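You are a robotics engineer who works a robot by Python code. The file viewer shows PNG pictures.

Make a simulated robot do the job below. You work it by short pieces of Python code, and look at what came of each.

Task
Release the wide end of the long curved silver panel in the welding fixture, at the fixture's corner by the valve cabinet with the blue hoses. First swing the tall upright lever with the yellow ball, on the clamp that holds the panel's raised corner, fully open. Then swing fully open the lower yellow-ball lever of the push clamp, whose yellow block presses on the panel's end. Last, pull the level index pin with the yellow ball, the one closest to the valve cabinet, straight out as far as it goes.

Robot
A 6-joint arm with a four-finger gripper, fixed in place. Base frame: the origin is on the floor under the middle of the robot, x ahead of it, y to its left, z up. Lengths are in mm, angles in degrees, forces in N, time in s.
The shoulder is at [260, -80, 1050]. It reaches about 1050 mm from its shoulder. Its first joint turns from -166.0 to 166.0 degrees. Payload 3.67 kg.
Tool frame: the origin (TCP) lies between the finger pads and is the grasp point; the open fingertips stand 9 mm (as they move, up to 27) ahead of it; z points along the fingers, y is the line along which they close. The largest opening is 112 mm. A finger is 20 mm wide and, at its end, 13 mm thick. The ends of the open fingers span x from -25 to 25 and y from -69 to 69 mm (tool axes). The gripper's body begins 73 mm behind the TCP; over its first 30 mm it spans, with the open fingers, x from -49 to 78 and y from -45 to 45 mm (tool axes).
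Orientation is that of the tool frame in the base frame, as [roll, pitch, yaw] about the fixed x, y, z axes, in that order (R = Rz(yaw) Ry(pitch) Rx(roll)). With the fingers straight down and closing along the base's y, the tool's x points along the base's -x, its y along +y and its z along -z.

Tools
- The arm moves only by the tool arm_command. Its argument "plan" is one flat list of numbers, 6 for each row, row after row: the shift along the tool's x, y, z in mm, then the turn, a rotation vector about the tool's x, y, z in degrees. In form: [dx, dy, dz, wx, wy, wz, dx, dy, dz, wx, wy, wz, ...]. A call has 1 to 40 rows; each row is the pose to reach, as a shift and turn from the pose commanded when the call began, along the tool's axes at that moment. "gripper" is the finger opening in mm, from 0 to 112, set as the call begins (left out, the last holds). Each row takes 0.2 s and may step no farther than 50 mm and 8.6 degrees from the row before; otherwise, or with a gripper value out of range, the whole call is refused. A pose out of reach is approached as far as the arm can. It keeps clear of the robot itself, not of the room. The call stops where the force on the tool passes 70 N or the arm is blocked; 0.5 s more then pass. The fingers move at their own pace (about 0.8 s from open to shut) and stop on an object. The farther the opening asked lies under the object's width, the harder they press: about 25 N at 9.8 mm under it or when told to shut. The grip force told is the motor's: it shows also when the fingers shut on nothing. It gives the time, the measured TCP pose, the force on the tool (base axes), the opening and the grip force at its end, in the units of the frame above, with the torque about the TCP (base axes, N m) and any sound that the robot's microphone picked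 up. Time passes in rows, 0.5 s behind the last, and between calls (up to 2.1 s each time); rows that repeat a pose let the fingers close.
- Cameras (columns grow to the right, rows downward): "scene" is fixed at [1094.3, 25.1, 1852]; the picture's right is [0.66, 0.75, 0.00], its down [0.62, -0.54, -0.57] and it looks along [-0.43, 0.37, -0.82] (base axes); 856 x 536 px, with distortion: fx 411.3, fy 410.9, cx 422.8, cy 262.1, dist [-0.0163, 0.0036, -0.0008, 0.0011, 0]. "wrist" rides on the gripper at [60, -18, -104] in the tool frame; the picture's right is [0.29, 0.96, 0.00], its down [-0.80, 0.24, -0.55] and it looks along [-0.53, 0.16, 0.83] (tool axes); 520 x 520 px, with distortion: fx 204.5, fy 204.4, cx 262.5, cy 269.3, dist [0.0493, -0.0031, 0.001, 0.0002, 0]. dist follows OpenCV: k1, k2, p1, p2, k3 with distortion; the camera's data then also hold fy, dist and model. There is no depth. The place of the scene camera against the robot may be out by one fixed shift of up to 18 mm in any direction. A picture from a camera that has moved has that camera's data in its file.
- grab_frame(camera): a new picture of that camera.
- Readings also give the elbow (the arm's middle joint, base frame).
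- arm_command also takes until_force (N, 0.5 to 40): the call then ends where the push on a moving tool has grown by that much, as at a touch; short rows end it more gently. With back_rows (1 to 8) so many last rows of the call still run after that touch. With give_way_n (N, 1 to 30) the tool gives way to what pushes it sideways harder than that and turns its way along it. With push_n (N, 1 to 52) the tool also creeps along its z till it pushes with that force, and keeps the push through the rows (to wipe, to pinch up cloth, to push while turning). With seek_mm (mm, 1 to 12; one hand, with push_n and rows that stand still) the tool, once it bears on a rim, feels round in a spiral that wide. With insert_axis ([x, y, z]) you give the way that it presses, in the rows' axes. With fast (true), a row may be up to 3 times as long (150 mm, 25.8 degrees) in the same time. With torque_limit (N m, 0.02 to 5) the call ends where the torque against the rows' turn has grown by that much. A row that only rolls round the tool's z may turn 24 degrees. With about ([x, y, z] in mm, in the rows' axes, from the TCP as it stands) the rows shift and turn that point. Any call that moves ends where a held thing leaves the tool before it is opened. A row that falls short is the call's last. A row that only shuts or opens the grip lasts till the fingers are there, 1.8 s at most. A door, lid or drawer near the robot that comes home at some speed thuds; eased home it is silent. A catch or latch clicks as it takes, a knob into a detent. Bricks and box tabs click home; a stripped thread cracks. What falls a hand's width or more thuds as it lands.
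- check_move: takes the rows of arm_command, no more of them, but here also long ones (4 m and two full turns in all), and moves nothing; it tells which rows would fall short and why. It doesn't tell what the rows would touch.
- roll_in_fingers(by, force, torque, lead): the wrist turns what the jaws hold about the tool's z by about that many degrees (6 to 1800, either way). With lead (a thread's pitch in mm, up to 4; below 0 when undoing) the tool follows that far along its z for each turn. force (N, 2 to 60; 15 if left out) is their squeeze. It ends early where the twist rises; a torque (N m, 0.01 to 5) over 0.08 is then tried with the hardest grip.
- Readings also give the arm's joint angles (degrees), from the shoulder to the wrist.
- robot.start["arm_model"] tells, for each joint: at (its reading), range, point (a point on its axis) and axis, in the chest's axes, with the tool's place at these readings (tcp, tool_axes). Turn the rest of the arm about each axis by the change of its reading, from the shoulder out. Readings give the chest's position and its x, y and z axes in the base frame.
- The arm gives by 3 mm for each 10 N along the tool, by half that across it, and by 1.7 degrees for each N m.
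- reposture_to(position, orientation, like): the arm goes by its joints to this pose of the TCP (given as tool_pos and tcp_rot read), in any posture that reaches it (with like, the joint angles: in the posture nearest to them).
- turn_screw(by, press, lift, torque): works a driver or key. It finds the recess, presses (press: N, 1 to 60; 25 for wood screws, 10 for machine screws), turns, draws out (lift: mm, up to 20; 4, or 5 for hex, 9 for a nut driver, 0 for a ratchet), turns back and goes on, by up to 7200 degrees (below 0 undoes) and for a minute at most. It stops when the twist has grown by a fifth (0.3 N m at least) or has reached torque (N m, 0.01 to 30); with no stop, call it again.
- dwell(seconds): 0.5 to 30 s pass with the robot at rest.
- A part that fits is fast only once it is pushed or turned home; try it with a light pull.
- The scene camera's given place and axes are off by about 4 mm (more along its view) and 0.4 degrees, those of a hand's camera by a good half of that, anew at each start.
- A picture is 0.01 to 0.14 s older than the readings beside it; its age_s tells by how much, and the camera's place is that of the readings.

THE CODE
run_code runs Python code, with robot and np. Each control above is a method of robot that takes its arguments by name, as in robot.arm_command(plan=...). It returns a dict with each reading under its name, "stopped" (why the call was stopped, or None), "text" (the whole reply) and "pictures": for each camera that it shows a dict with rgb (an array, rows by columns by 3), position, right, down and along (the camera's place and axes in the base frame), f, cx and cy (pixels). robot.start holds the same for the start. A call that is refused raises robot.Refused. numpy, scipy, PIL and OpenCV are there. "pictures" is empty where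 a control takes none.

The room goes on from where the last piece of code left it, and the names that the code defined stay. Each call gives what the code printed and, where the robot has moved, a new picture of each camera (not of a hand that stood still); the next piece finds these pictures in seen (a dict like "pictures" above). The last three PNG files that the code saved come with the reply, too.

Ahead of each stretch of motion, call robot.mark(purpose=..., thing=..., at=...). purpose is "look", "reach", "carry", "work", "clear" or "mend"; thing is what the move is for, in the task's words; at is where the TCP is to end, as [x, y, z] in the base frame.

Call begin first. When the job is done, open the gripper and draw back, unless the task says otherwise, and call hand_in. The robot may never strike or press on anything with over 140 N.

Request:
begin()

```text
The code runs in /workdir/runs/start0.
time: 0.0
tool_pos: [190.8, 323.5, 1371.1]
tcp_rot: [180.0, 0.0, -180.0]
contact_force: [-0.2, 0.4, -0.7]
torque: [0.01, 0.0, 0.0]
opening: 111.8
finger_force: 0.2
joint angles: [-109.6, 1.4, 0.0, 73.7, 0.0, 104.9, 109.6]
elbow: [242.3, -31.9, 1470.6]
chest position: [260.3, 1.1, 1049.2]
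chest axes: [[1.0, -0.0002, -0.0009], [0.0002, 1.0, -0.0004], [0.0009, 0.0004, 1.0]]
at 0 s; pictures: scene, wrist
```

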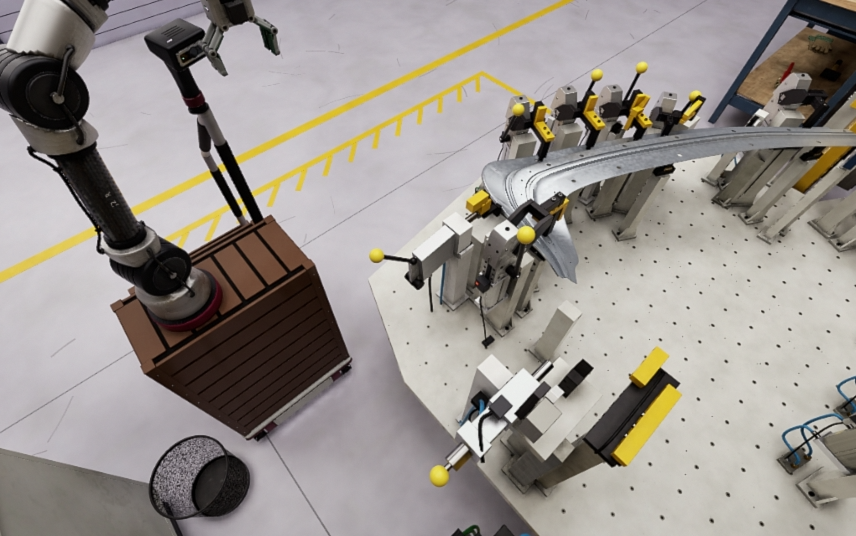

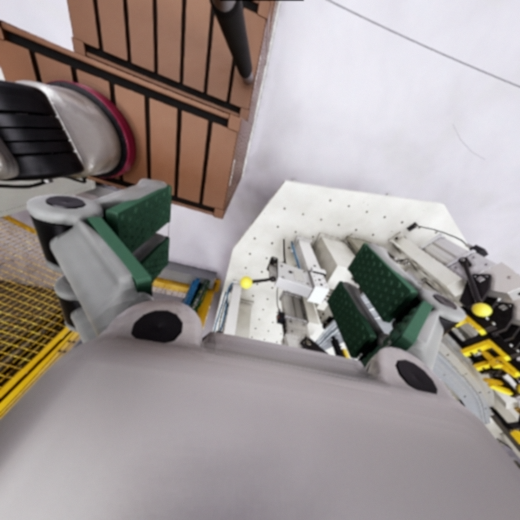

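```python
from PIL import Image
import cv2
print(robot.start.keys())
for k,v in robot.start.items():
    if k not in('pictures','text'): print(k,v)
for n,p in robot.start['pictures'].items():
    print(n,{k:v for k,v in p.items() if k!='rgb'})
def crop(p,box,s,name):
    im=Image.fromarray(p['rgb']).crop(box); im=im.resize((int(im.width*s),int(im.height*s)),Image.LANCZOS); im.save(name)
P0=robot.start['pictures']
crop(P0['scene'],(350,150,610,370),5,'a.png')
crop(P0['scene'],(400,320,700,536),4,'b.png')
crop(P0['wrist'],(160,160,520,400),4,'c.png')
```

```text
dict_keys(['stopped', 'text', 'time', 'tool_pos', 'tcp_rot', 'contact_force', 'torque', 'opening', 'finger_force', 'joint angles', 'elbow', 'chest position', 'chest axes', 'pictures', 'arm_model'])
stopped None
time 0.0
tool_pos [190.8, 323.5, 1371.1]
tcp_rot [180.0, 0.0, -180.0]
contact_force [-0.2, 0.4, -0.7]
torque [0.01, 0.0, 0.0]
opening 111.8
finger_force 0.2
joint angles [-109.6, 1.4, 0.0, 73.7, 0.0, 104.9, 109.6]
elbow [242.3, -31.9, 1470.6]
chest position [260.3, 1.1, 1049.2]
chest axes [[1.0, -0.0002, -0.0009], [0.0002, 1.0, -0.0004], [0.0009, 0.0004, 1.0]]
arm_model {'at': [-109.56, 1.35, 0.0, 73.72, -0.01, 104.93, 109.56], 'range': [[-164.0, 164.0], [-84.0, 118.0], [0.0, 0.0], [2.0, 147.0], [-164.0, 164.0], [-115.0, 115.0], [-172.0, 172.0]], 'point': [[-0.9, -80.4, -149.0], [-1.0, -80.5, 1.0], [-2.1, -77.7, 128.1], [-18.2, -33.5, 423.9], [-53.7, 66.3, 493.6], [-71.5, 322.2, 559.6], [-71.4, 322.2, 489.6]], 'axis': [[0.0009, 0.0004, -1.0], [-0.9423, -0.3348, -0.001], [0.0, 0.0, 0.0], [-0.9423, -0.3348, -0.001], [-0.3238, 0.9104, 0.2577], [-0.9423, -0.3348, -0.0012], [0.0011, 0.0004, -1.0]], 'slides': [False, False, False, False, False, False, False], 'tcp': [-71.2, 322.3, 323.1], 'tool_axes': [[-1.0, 0.0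, -0.0011], [0.0, 1.0, 0.0004], [0.0011, 0.0004, -1.0]]}
scene {'position': array([1094.3,   25.1, 1852. ]), 'right': array([0.6585, 0.7526, 0.    ]), 'down': array([ 0.6195, -0.5421, -0.5677]), 'along': array([-0.4272,  0.3739, -0.8232]), 'f': 411.3, 'cx': 422.8, 'cy': 262.1, 'fy': 410.9, 'dist': array([-0.0163,  0.0036, -0.0008,  0.0011,  0.    ]), 'model': 'radial', 'age_s': 0.12}
wrist {'position': array([ 132.4,  304.6, 1473.5]), 'right': array([-2.887e-01,  9.575e-01, -9.000e-04]), 'down': array([0.7975, 0.241 , 0.5531]), 'along': array([ 0.5298,  0.1589, -0.8331]), 'f': 204.5, 'cx': 262.5, 'cy': 269.3, 'fy': 204.4, 'dist': array([ 0.0493, -0.0031,  0.001 ,  0.0002,  0.    ]), 'model': 'radial', 'age_s': 0.123}
at 0 s; pictures: a.png, b.png, c.png
```

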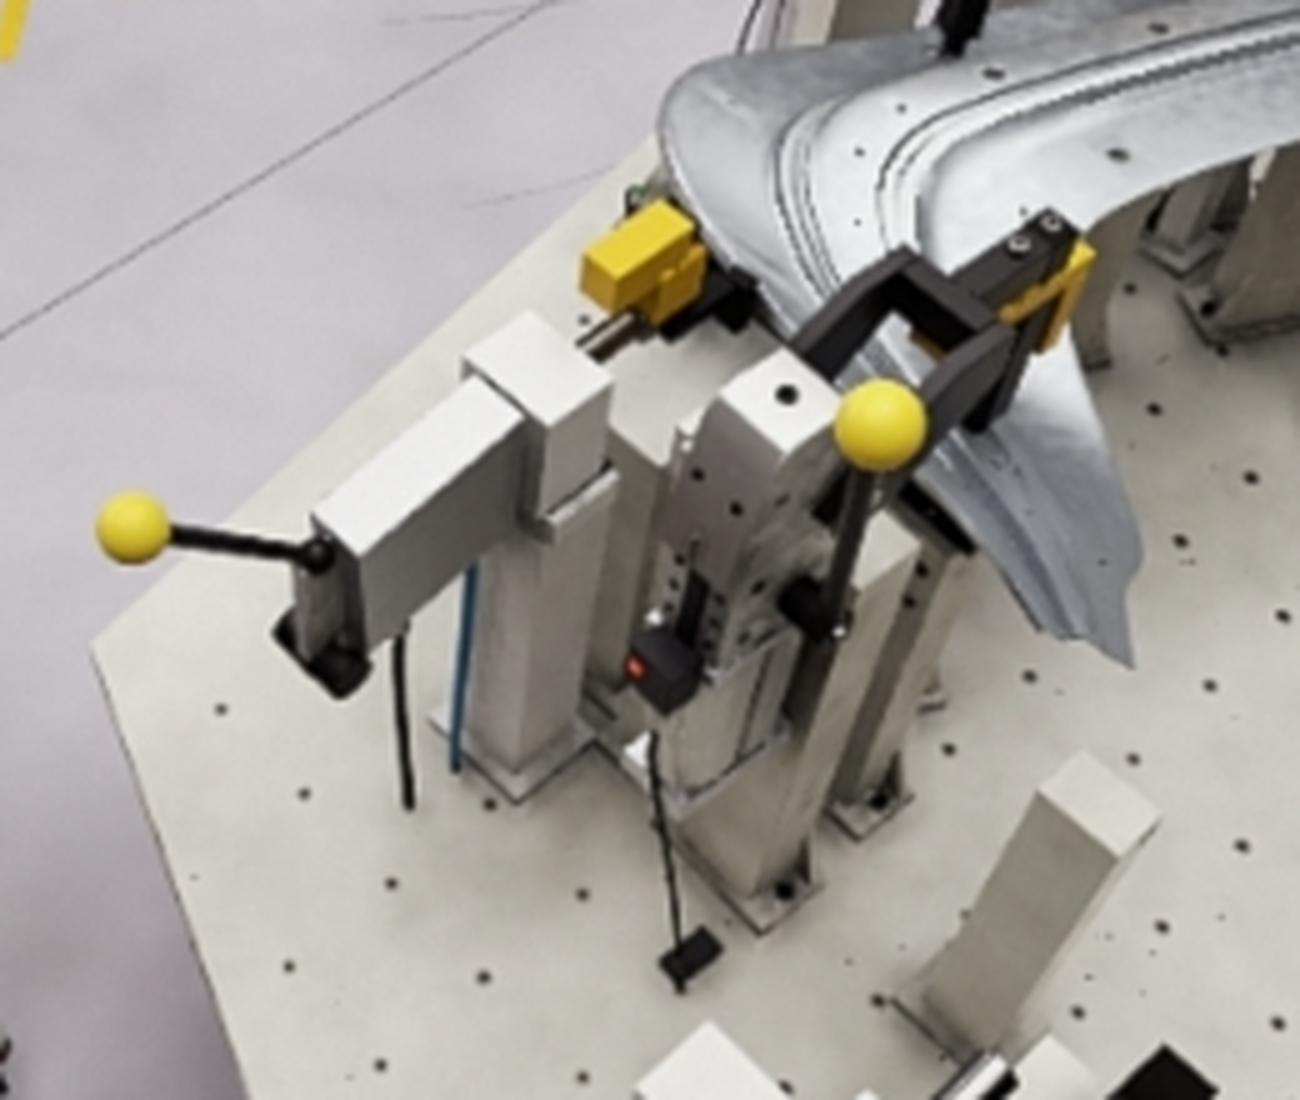

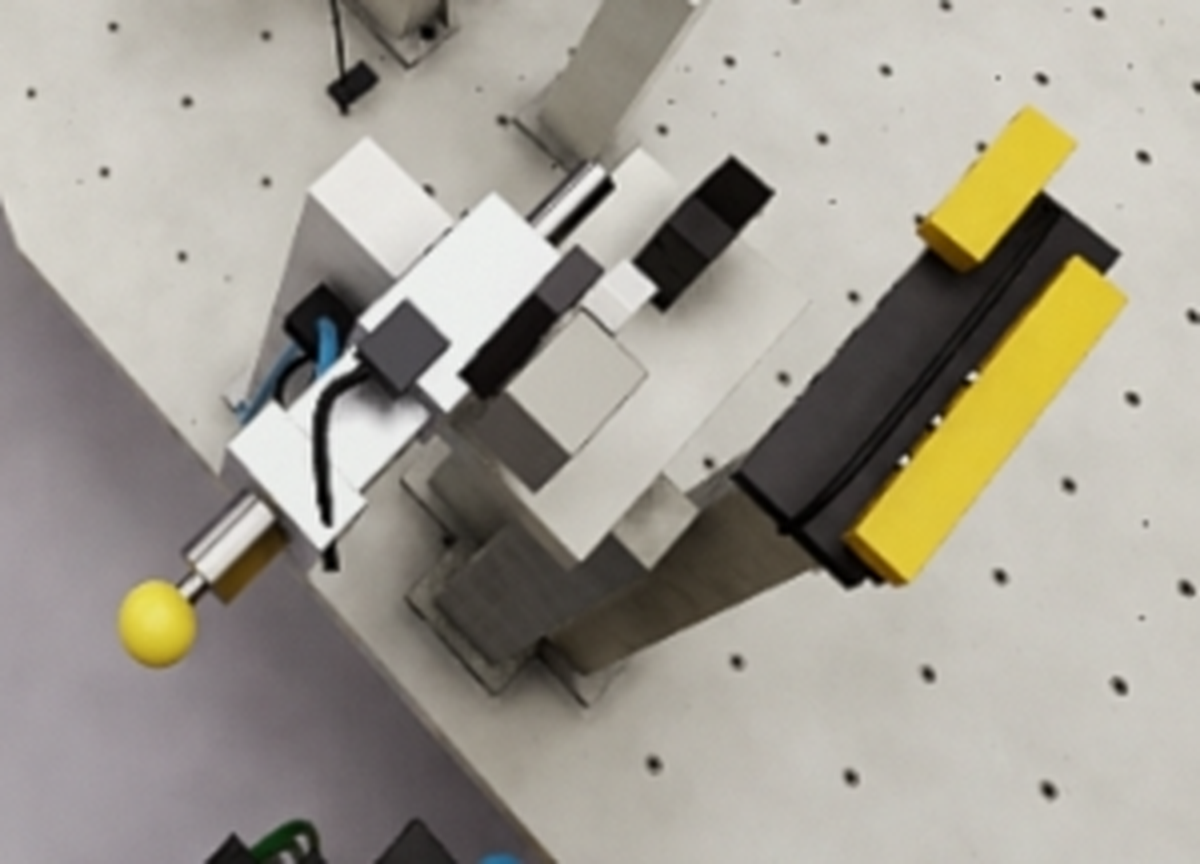

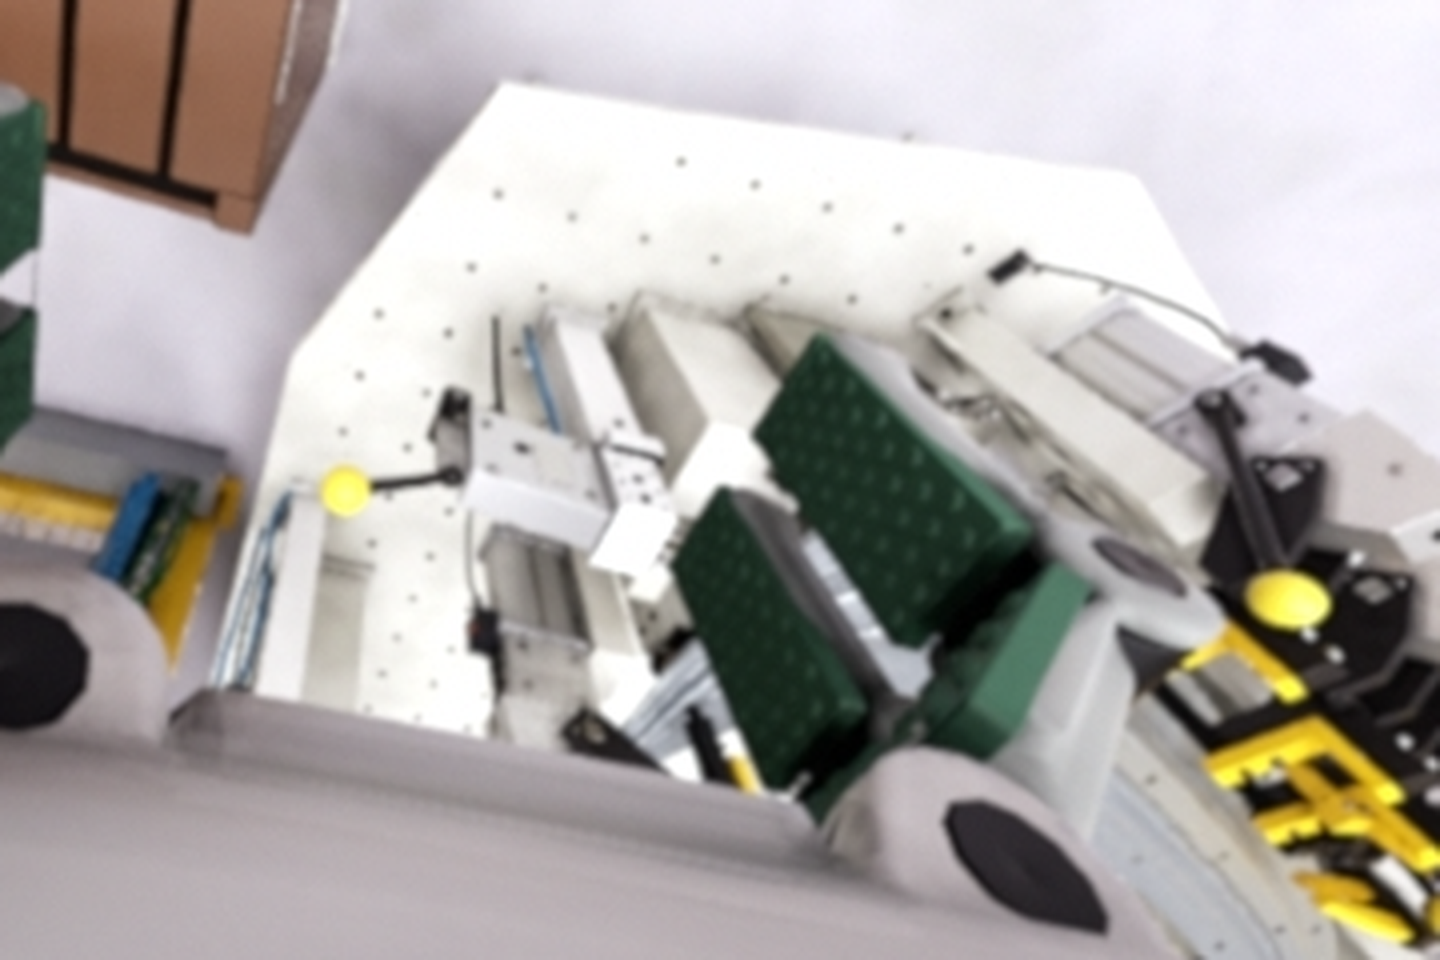

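```python
from scipy.spatial.transform import Rotation as Rot
from scipy.optimize import least_squares
np.set_printoptions(precision=2,suppress=True,linewidth=160)
def KM(p): return np.array([[p['f'],0,p['cx']],[0,p['fy'],p['cy']],[0,0,1.]])
def RM(p): return np.array([p['right'],p['down'],p['along']])
def ray(p,uv):
    x=cv2.undistortPointsIter(np.array([[uv]],float),KM(p),np.array(p['dist']),None,None,(3,100,1e-9))[0,0]
    d=RM(p).T@np.array([x[0],x[1],1]); return d/np.linalg.norm(d)
def proj(p,X):
    X=np.atleast_2d(np.array(X,float)); c=(X-p['position'])@RM(p).T
    return cv2.projectPoints(c,np.zeros(3),np.zeros(3),KM(p),np.array(p['dist']))[0][:,0]
def tri(obs):
    A=np.zeros((3,3));b=np.zeros(3)
    for p,uv in obs:
        d=ray(p,uv);M=np.eye(3)-np.outer(d,d);A+=M;b+=M@p['position']
    X=np.linalg.solve(A,b)
    return X,[ (proj(p,X)[0]-uv).round(1) for p,uv in obs]
def atz(p,uv,z):
    d=ray(p,uv);return p['position']+d*(z-p['position'][2])/d[2]
def ataxis(p,uv,i,v):
    d=ray(p,uv);return p['position']+d*(v-p['position'][i])/d[i]
def ball(p,uv,r=16,thr=0.5):
    # subpixel outline of a yellow blob -> centre ray, angular radius
    rgb=p['rgb'].astype(float); y=(rgb[...,0]+rgb[...,1])/2-rgb[...,2]
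    from scipy.ndimage import map_coordinates
    uv=np.array(uv,float); pts=[]
    for a in np.linspace(0,2*np.pi,72,endpoint=False):
        t=np.arange(0,r,0.05); v=map_coordinates(y,[uv[1]+t*np.sin(a),uv[0]+t*np.cos(a)],order=1)
        i0=np.argmax(v[:int(len(v)*0.6)]); 
        m=v[i0]; j=i0+np.argmax(v[i0:]<m*0.3)
        if j<=i0: continue
        loc=v[max(j-60,0):j].max(); lo=v[j:j+50].min()
        k=max(j-60,0)+np.argmax(v[max(j-60,0):j]); k=k+np.argmax(v[k:]<(loc+lo)/2)
        pts.append(uv+t[k]*np.array([np.cos(a),np.sin(a)]))
    D=np.array([ray(p,q) for q in pts])
    def f(x): return np.arccos(np.clip(D@ray(p,x[:2]),-1,1))-x[2]
    s=least_squares(f,[uv[0],uv[1],0.02],loss='soft_l1',f_scale=0.0005)
    return s.x[:2],s.x[2]
S0=P0['scene'];W0=P0['wrist']
bs={}
for n,p,uv in [('A',S0,(526,235)),('B',S0,(376.4,255.6)),('C',S0,(439.3,476)),('D',S0,(518,110)),('Bw',W0,(246.2,282.5)),('Dw',W0,(482,310))]:
    c,a=ball(p,uv); bs[n]=(c,a); print(n,c,np.degrees(a))
XB,e=tri([(S0,bs['B'][0]),(W0,bs['Bw'][0])]);print(XB,e, np.linalg.norm(XB-S0['position'])*np.sin(bs['B'][1]),np.linalg.norm(XB-W0['position'])*np.sin(bs['Bw'][1]))
XD,e=tri([(S0,bs['D'][0]),(W0,bs['Dw'][0])]);print(XD,e, np.linalg.norm(XD-S0['position'])*np.sin(bs['D'][1]),np.linalg.norm(XD-W0['position'])*np.sin(bs['Dw'][1]))
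for n in 'AC':
    for R in (18,19,20,21):
        print(n,R,S0['position']+ray(S0,bs[n][0])*R/np.sin(bs[n][1]))
print('table corner',tri([(S0,(368.3,278.4)),(W0,(160+502/4-.5,160+82/4-.5))]))
print('B joint',tri([(S0,(350+316/5-.5,150+553/5-.5)),(W0,(160+452/4-.5,160+476/4-.5))]))
print('B pivot',tri([(S0,(350+282/5-.5,150+635/5-.5)),(W0,(160+455/4-.5,160+400/4-.5))]))
```

```text
A [525.54 234.26] 1.1713964098020384
B [376.12 254.88] 0.9538384950144668
C [438.73 475.38] 1.1632357283501278
D [517.8  109.01] 0.7203695693029211
Bw [245.9  282.24] 1.6987270419770386
Dw [481.65 309.61] 1.2871045017219738
[525.87 361.79 950.5 ] [array([ 1.9, -1.2]), array([-1.7, -0.9])] 18.605615590232922 19.475373826781276
[ 384.15 1077.85  994.52] [array([ 0.1, -0.1]), array([-0.1, -0.1])] 19.264472873668208 21.19929504046117
A 18 [ 834.62  535.37 1183.09]
A 19 [ 820.2   563.72 1145.93]
A 20 [ 805.77  592.07 1108.76]
A 21 [ 791.34  620.42 1071.6 ]
C 18 [1032.65  119.43  972.53]
C 19 [1029.22  124.67  923.67]
C 20 [1025.8   129.91  874.81]
C 21 [1022.37  135.15  825.95]
table corner (array([278.08, 451.83, 442.  ]), [array([ 1.2, -0.7]), array([-1. , -0.6])])
B joint (array([552.09, 465.07, 855.94]), [array([ 1.3, -1. ]), array([-1.1, -0.7])])
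B pivot (array([529.4 , 459.63, 751.22]), [array([ 2.8, -2. ]), array([-2.3, -1.3])])
at 0 s; pictures: none, as the robot has not moved
```

```python
def rect(p,o,ex,ey,w,h,s,name,grid=100):
    # picture of plane o + a*ex + b*ey, a in w-range, b in h-range
    a=np.arange(w[0],w[1],1/s);b=np.arange(h[1],h[0],-1/s)
    A,B=np.meshgrid(a,b);X=np.array(o)+A[...,None]*np.array(ex)+B[...,None]*np.array(ey)
    uv=proj(p,X.reshape(-1,3)).reshape(*A.shape,2).astype(np.float32)
    im=cv2.remap(p['rgb'],uv[...,0],uv[...,1],cv2.INTER_CUBIC).copy()
    for g in np.arange(np.ceil(w[0]/grid)*grid,w[1],grid):
        x=int((g-w[0])*s);cv2.line(im,(x,0),(x,14),(255,0,0),1);cv2.putText(im,str(int(g)),(x+2,26),0,0.45,(255,0,0),1)
        for g2 in np.arange(np.ceil(h[0]/grid)*grid,h[1],grid):
            y=int((h[1]-g2)*s);cv2.drawMarker(im,(x,y),(255,0,0),cv2.MARKER_CROSS,7,1)
    for g in np.arange(np.ceil(h[0]/grid)*grid,h[1],grid):
        y=int((h[1]-g)*s);cv2.putText(im,str(int(g)),(2,y-2),0,0.45,(255,0,0),1)
    Image.fromarray(im).save(name)
rect(S0,(0,0,442),(1,0,0),(0,1,0),(100,1600),(-100,1300),0.9,'a.png')
rect(W0,(0,0,442),(1,0,0),(0,1,0),(100,1600),(-100,1300),0.9,'b.png')
crop(S0,(480,50,730,190),5,'c.png')
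```

```text
at 0 s; pictures: a.png, b.png, c.png
```

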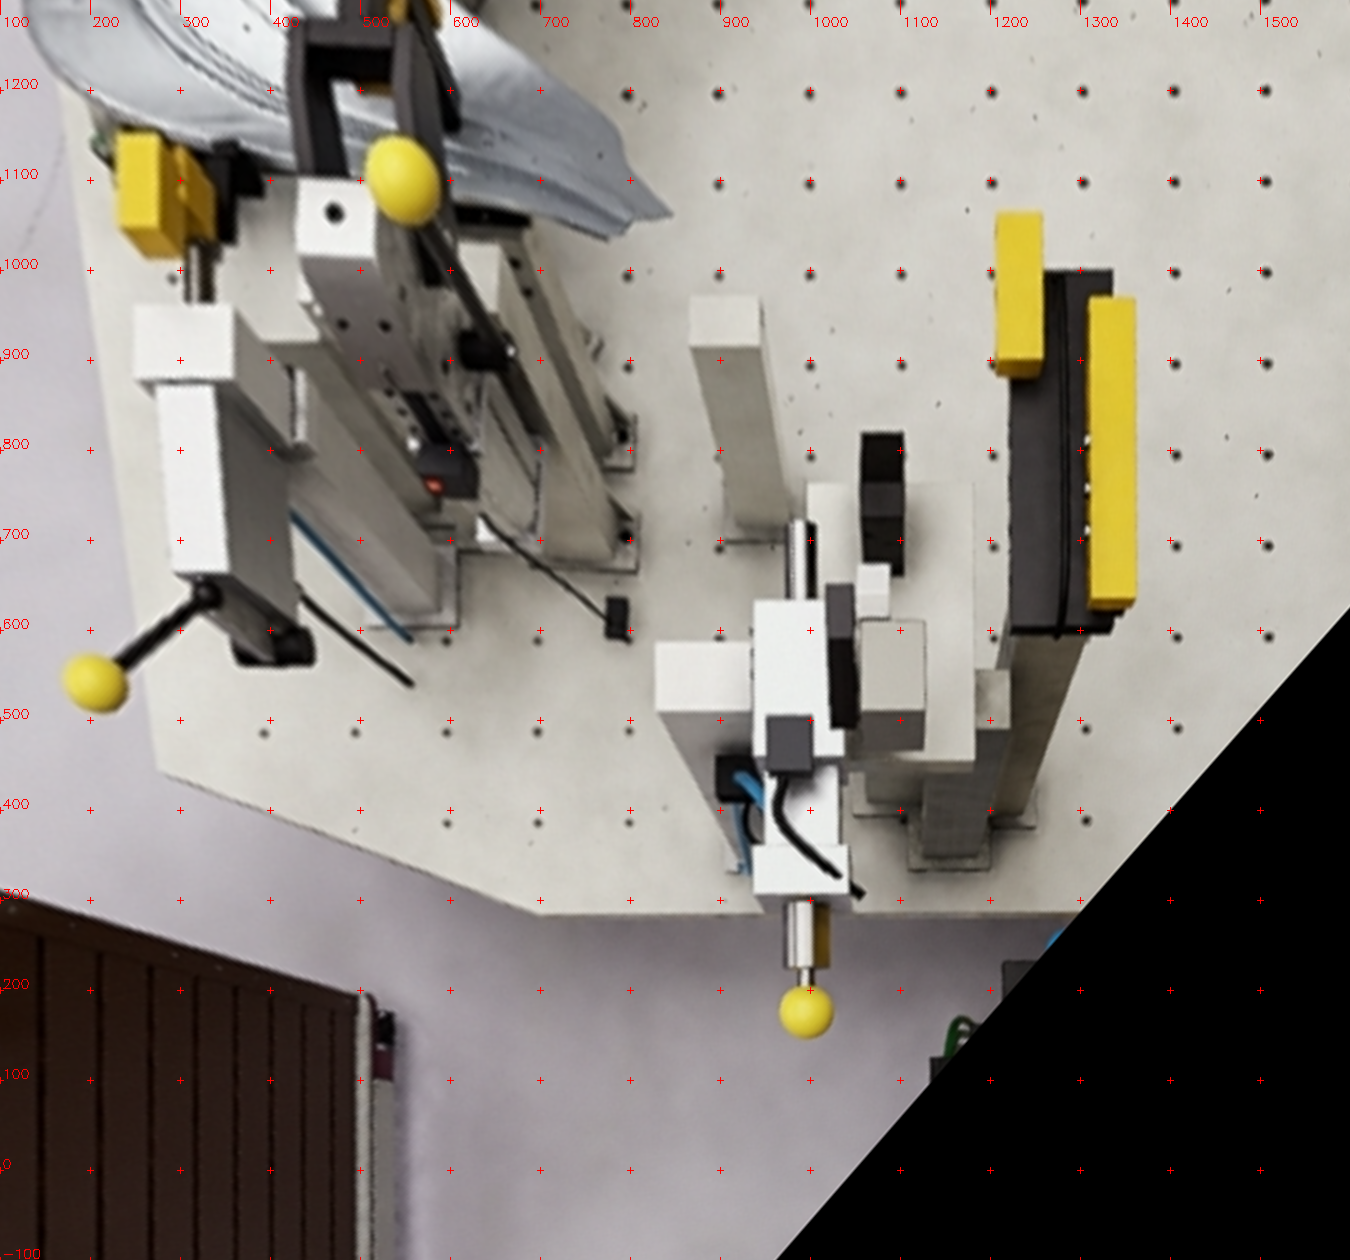

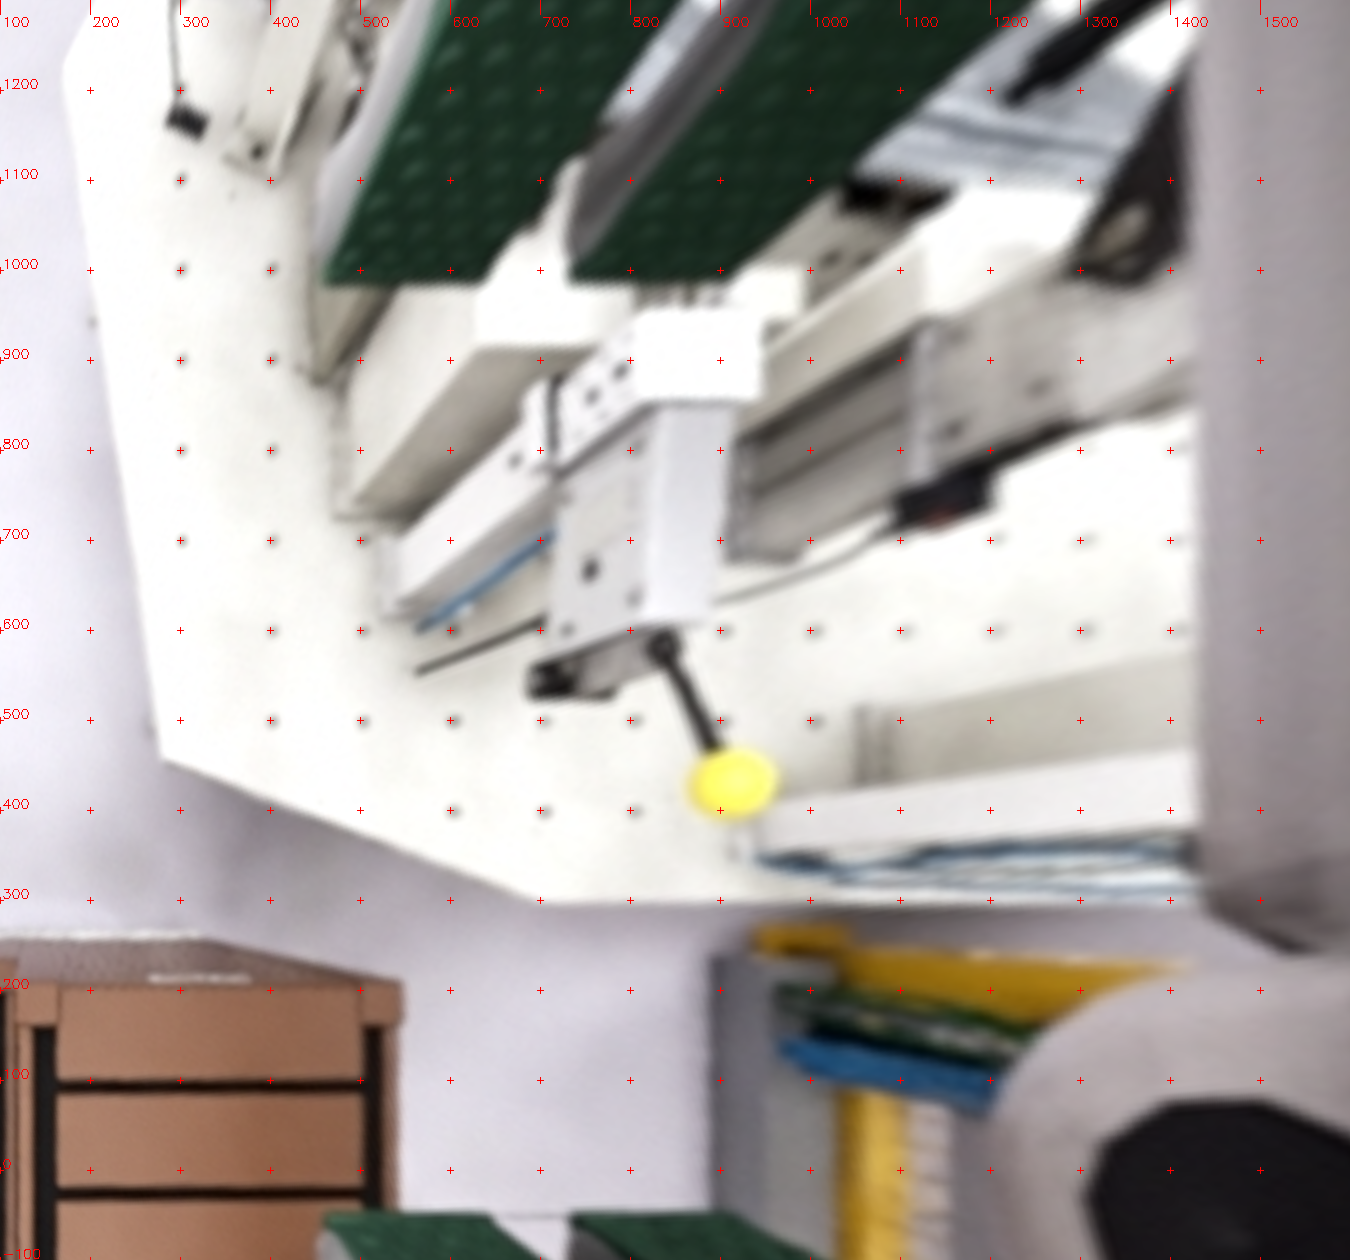

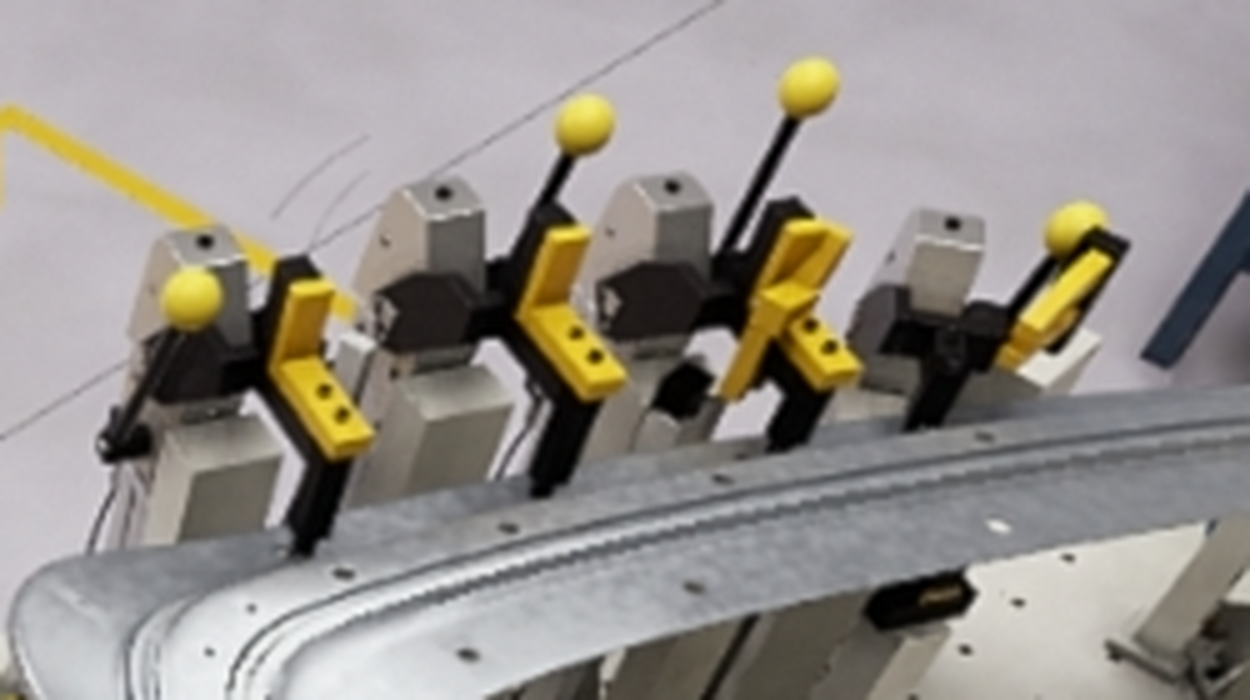

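```python
from scipy.ndimage import gaussian_filter, median_filter
def holes(p,G,r=3,minc=12):
    g=p['rgb'].astype(float).mean(2); bg=median_filter(g,11); dk=np.clip(bg-g,0,None)
    out=[]
    for X,uv in zip(G,proj(p,G)):
        if ((X-p['position'])@p['along'])<50: continue
        u,v=uv
        if not(8<u<g.shape[1]-9 and 8<v<g.shape[0]-9): continue
        ui,vi=int(round(u)),int(round(v))
        w=gaussian_filter(dk,0.8)[vi-r:vi+r+1,ui-r:ui+r+1] if False else dk[vi-r:vi+r+1,ui-r:ui+r+1]
        j,i=np.unravel_index(w.argmax(),w.shape); ui+=i-r;vi+=j-r
        w=dk[vi-3:vi+4,ui-3:ui+4]; b=bg[vi-5:vi+6,ui-5:ui+6]; ring=g[vi-5:vi+6,ui-5:ui+6].copy(); m=np.ones((11,11),bool);m[2:-2,2:-2]=False
        if w.max()<minc or ring[m].std()>7 or ring[m].mean()<140: continue
        w=np.clip(w-w.max()*0.3,0,None); yy,xx=np.mgrid[-3:4,-3:4]
        out.append((X,np.array([ui+(w*xx).sum()/w.sum(),vi+(w*yy).sum()/w.sum()])))
    return out
G=np.array([[x+3,y,442.] for x in range(200,1800,100) for y in range(400,1600,100)])
hw=holes(W0,G,r=2); hs=holes(S0,G+np.array([-2,-8,0]),r=4,minc=30); hs=[(X-np.array([-2,-8,0]),uv) for X,uv in hs]
print(len(hw),len(hs))
def gridT(x,X):
    X=np.array(X);c=np.array([700,700,442.]);return Rot.from_rotvec([0,0,x[3]]).apply(X-c)+c+x[:3]
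Xw=np.array([h[0] for h in hw]);uw=np.array([h[1] for h in hw])
s=least_squares(lambda x:(proj(W0,gridT(x,Xw))-uw).ravel(),np.zeros(4),loss='soft_l1',f_scale=0.3);gx=s.x;print(gx[:3],np.degrees(gx[3]),np.abs(s.fun).mean())
def adj(p,x):
    q=dict(p);R=Rot.from_rotvec(x[3:6]).as_matrix();q['position']=p['position']+x[:3]
    for k in('right','down','along'):q[k]=R@p[k]
    return q
Xs=gridT(gx,[h[0] for h in hs]);us=np.array([h[1] for h in hs])
s=least_squares(lambda x:(proj(adj(S0,x),Xs)-us).ravel(),np.zeros(6),loss='soft_l1',f_scale=0.3);sx=s.x;print(sx[:3],np.degrees(sx[3:]),np.abs(s.fun).mean())
S=adj(S0,sx)
XB,e=tri([(S,bs['B'][0]),(W0,bs['Bw'][0])]);print(XB,e, np.linalg.norm(XB-S['position'])*np.sin(bs['B'][1]))
XD,e=tri([(S,bs['D'][0]),(W0,bs['Dw'][0])]);print(XD,e, np.linalg.norm(XD-S['position'])*np.sin(bs['D'][1]))
for n in 'AC':
    for R in (18,18.5,19,20):
        print(n,R,S['position']+ray(S,bs[n][0])*R/np.sin(bs[n][1]))
print('B joint',tri([(S,(350+316/5-.5,150+553/5-.5)),(W0,(160+452/4-.5,160+476/4-.5))]))
```

```text
17 75
[-1.54 -2.31  4.47] 0.04705205343448272 0.05239787983620742
[  1.88   8.76 -20.17] [ 0.32  0.19 -0.17] 0.05187022496006004
[532.34 367.75 944.42] [array([ 0.3, -0.2]), array([-0.2, -0.1])] 18.363604613510667
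[ 388.51 1090.48  985.79] [array([ 0.2, -0.3]), array([-0.5, -0.2])] 19.203461848458293
A 18 [ 835.85  548.57 1166.58]
A 18.5 [ 828.62  562.87 1148.1 ]
A 19 [ 821.39  577.17 1129.62]
A 20 [ 806.93  605.76 1092.66]
C 18 [1031.95  133.21  953.09]
C 18.5 [1030.17  135.97  928.68]
C 19 [1028.38  138.73  904.27]
C 20 [1024.81  144.25  855.46]
B joint (array([557.8 , 471.41, 850.  ]), [array([ 0.1, -0.1]), array([-0.1, -0. ])])
at 0 s; pictures: none, as the robot has not moved
```

```python
def cropg(p,box,s,name,step=10,gamma=1.0):
    im=Image.fromarray((255*(p['rgb']/255.)**gamma).astype(np.uint8)).crop(box); im=np.array(im.resize((int(im.width*s),int(im.height*s)),Image.BICUBIC))
    for u in range(int(np.ceil(box[0]/step)*step),box[2],step):
        x=int((u-box[0]+.5)*s);cv2.putText(im,str(u),(x-12,12),0,0.4,(255,0,0),1)
        for v in range(int(np.ceil(box[1]/step)*step),box[3],step):
            y=int((v-box[1]+.5)*s);cv2.circle(im,(x,y),1,(255,0,0),-1)
    for v in range(int(np.ceil(box[1]/step)*step),box[3],step):
        cv2.putText(im,str(v),(0,int((v-box[1]+.5)*s)+4),0,0.4,(255,0,0),1)
    Image.fromarray(im).save(name)
cropg(S,(465,185,580,320),9,'a.png',gamma=0.6)
cropg(S,(360,200,480,310),10,'b.png',gamma=0.6)
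cropg(W0,(235,225,365,365),9,'c.png',gamma=1.0)
```

```text
at 0 s; pictures: a.png, b.png, c.png
```

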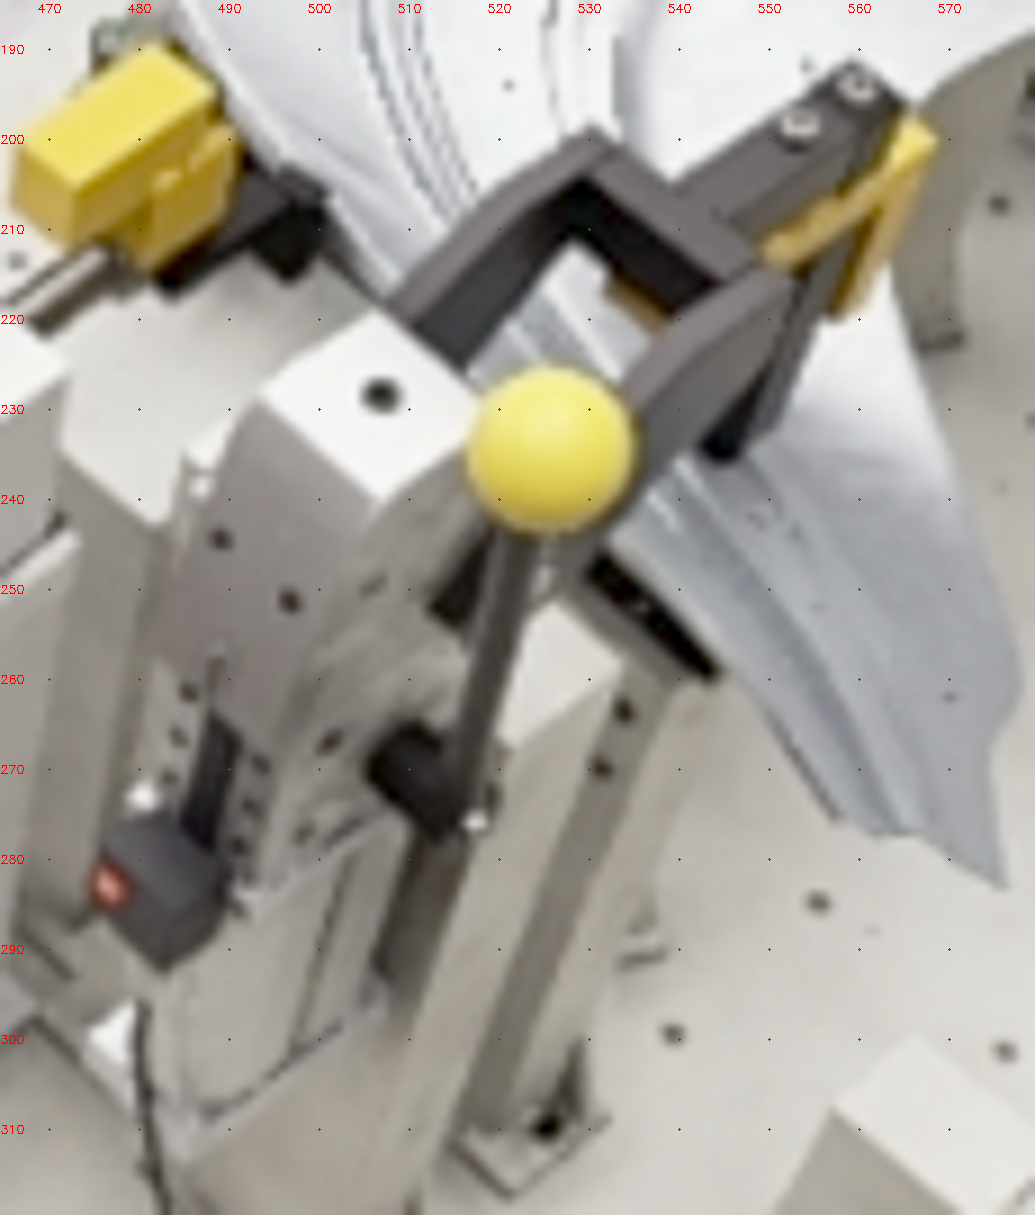

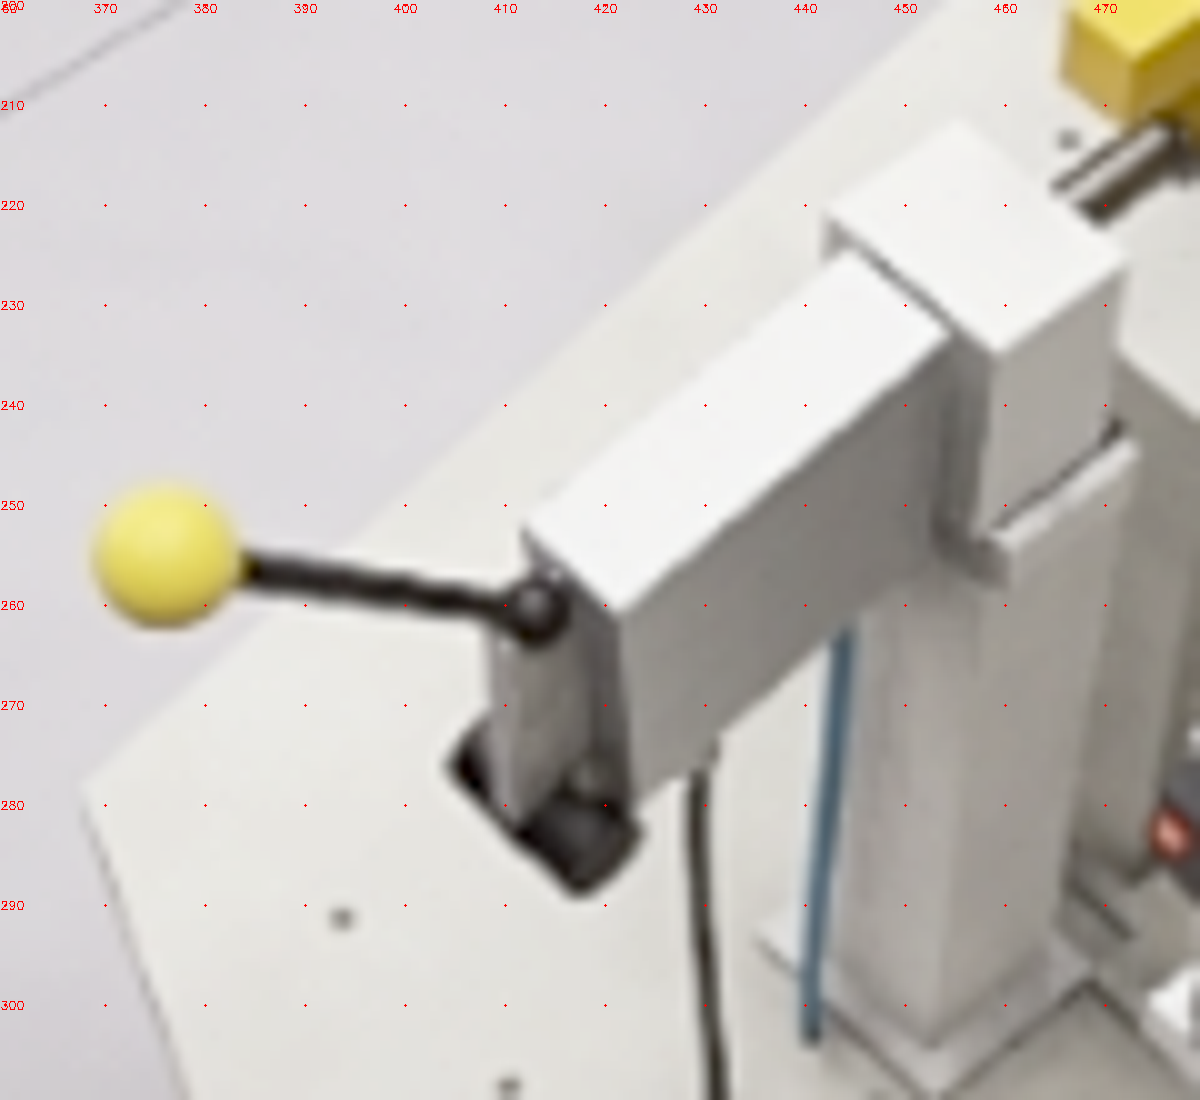

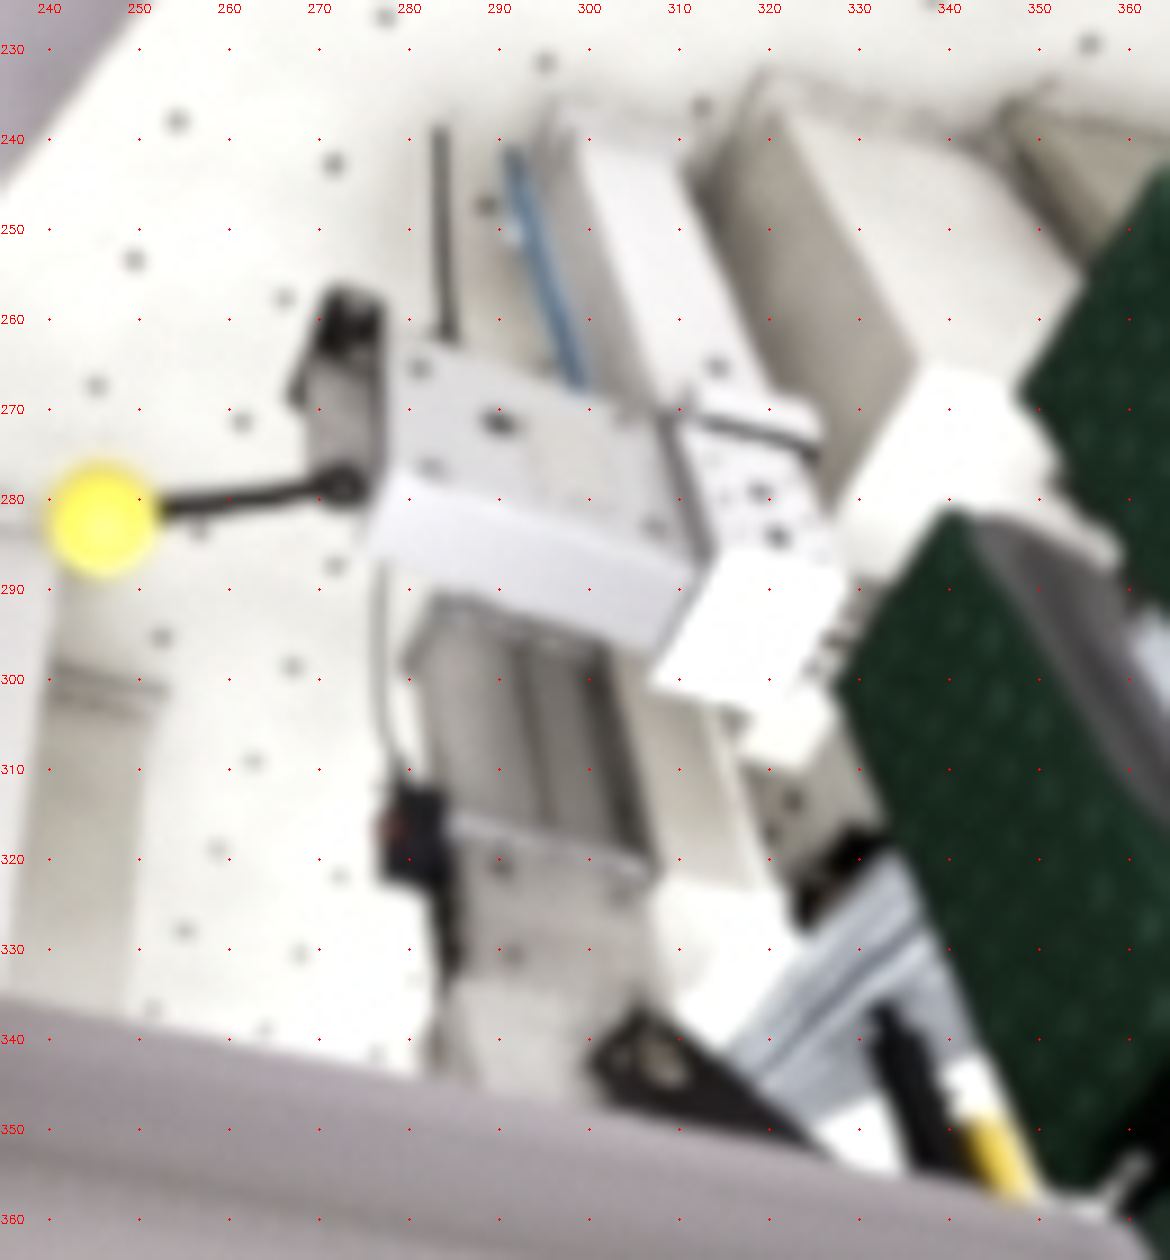

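```python
print('LED',tri([(S,(476.6,282.8)),(W0,(278,316.3))]))
print('B body -x-y top',tri([(S,(412,251.7)),(W0,(278,277))]))
print('B body +x-y top',tri([(S,(421.5,260.7)),(W0,(275.2,286))]))
print('B head -x-y',tri([(S,(442.5,220.7)),(W0,(314.5,285))]))
print('B head +x-y',tri([(S,(459,235)),(W0,(306.5,300.5))]))
print('B joint',tri([(S,(413,260)),(W0,(272.5,278.5))]))
print('B hub -x',tri([(S,(407.5,275)),(W0,(273.8,260))]))
for x in (550,560,570,580,590,600): print('hub +x end',ataxis(S,(419.5,284.5),0,x))
for x in (520,530,540): print('hub -x end',ataxis(W0,(273.8,259.8),0,x))
print('A finger tip',tri([(S,(545,235)),(W0,(332.5,337))]))
for x in (760,770,780,790,800,810): print('A pivot',ataxis(S,(517,275.5),0,x),'ball',ataxis(S,bs['A'][0],0,x))
for z in (950,1000,1020,1050): print('A top',[atz(S,uv,z) for uv in [(493.5,228.5),(506.5,219),(506.7,240.3)]])
print('A base', atz(S,(521.3,317.3),446),atz(S,(532,309),446))
```

```text
LED (array([737.35, 554.47, 854.16]), [array([ 0.3, -0.3]), array([-0.2, -0.2])])
B body -x-y top (array([538.71, 485.69, 859.59]), [array([ 0.2, -0.1]), array([-0.2, -0.1])])
B body +x-y top (array([581.14, 487.5 , 859.32]), [array([ 0.7, -0.6]), array([-0.6, -0.3])])
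B head -x-y (array([521.93, 621.14, 878.65]), [array([-0.1,  0.2]), array([0.2, 0.1])])
B head +x-y (array([596.63, 619.56, 882.55]), [array([ 0.3, -0.3]), array([-0.2, -0.1])])
B joint (array([558.06, 471.89, 849.86]), [array([-0.,  0.]), array([0., 0.])])
B hub -x (array([534.82, 470.67, 748.24]), [array([ 1. , -0.7]), array([-0.8, -0.4])])
hub +x end [550.   503.26 671.23]
hub +x end [560.   494.67 692.48]
hub +x end [570.   486.07 713.73]
hub +x end [580.   477.48 734.98]
hub +x end [590.   468.88 756.23]
hub +x end [600.   460.29 777.48]
hub -x end [520.   467.67 775.3 ]
hub -x end [530.   471.88 757.29]
hub -x end [540.   476.09 739.28]
A finger tip (array([762.92, 814.39, 879.  ]), [array([ 0.4, -0.4]), array([-0.3, -0.2])])
A pivot [760.   731.57 736.86] ball [760.   698.55 972.74]
A pivot [770.   710.82 769.43] ball [770.   678.77 998.3 ]
A pivot [780.   690.06 802.  ] ball [ 780.    659.   1023.85]
A pivot [790.   669.31 834.57] ball [ 790.    639.23 1049.41]
A pivot [800.   648.56 867.14] ball [ 800.    619.46 1074.96]
A pivot [810.   627.8  899.71] ball [ 810.    599.69 1100.52]
A top [array([678.93, 664.95, 950.  ]), array([679.34, 718.11, 950.  ]), array([731.08, 661.43, 950.  ])]
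A top [array([ 702.59,  629.17, 1000.  ]), array([ 702.97,  679.31, 1000.  ]), array([ 751.78,  625.84, 1000.  ])]
A top [array([ 712.05,  614.86, 1020.  ]), array([ 712.43,  663.79, 1020.  ]), array([ 760.06,  611.61, 1020.  ])]
A top [array([ 726.24,  593.39, 1050.  ]), array([ 726.61,  640.51, 1050.  ]), array([ 772.48,  590.26, 1050.  ])]
A base [806.17 786.54 446.  ] [809.82 844.17 446.  ]
at 0 s; pictures: none, as the robot has not moved
```

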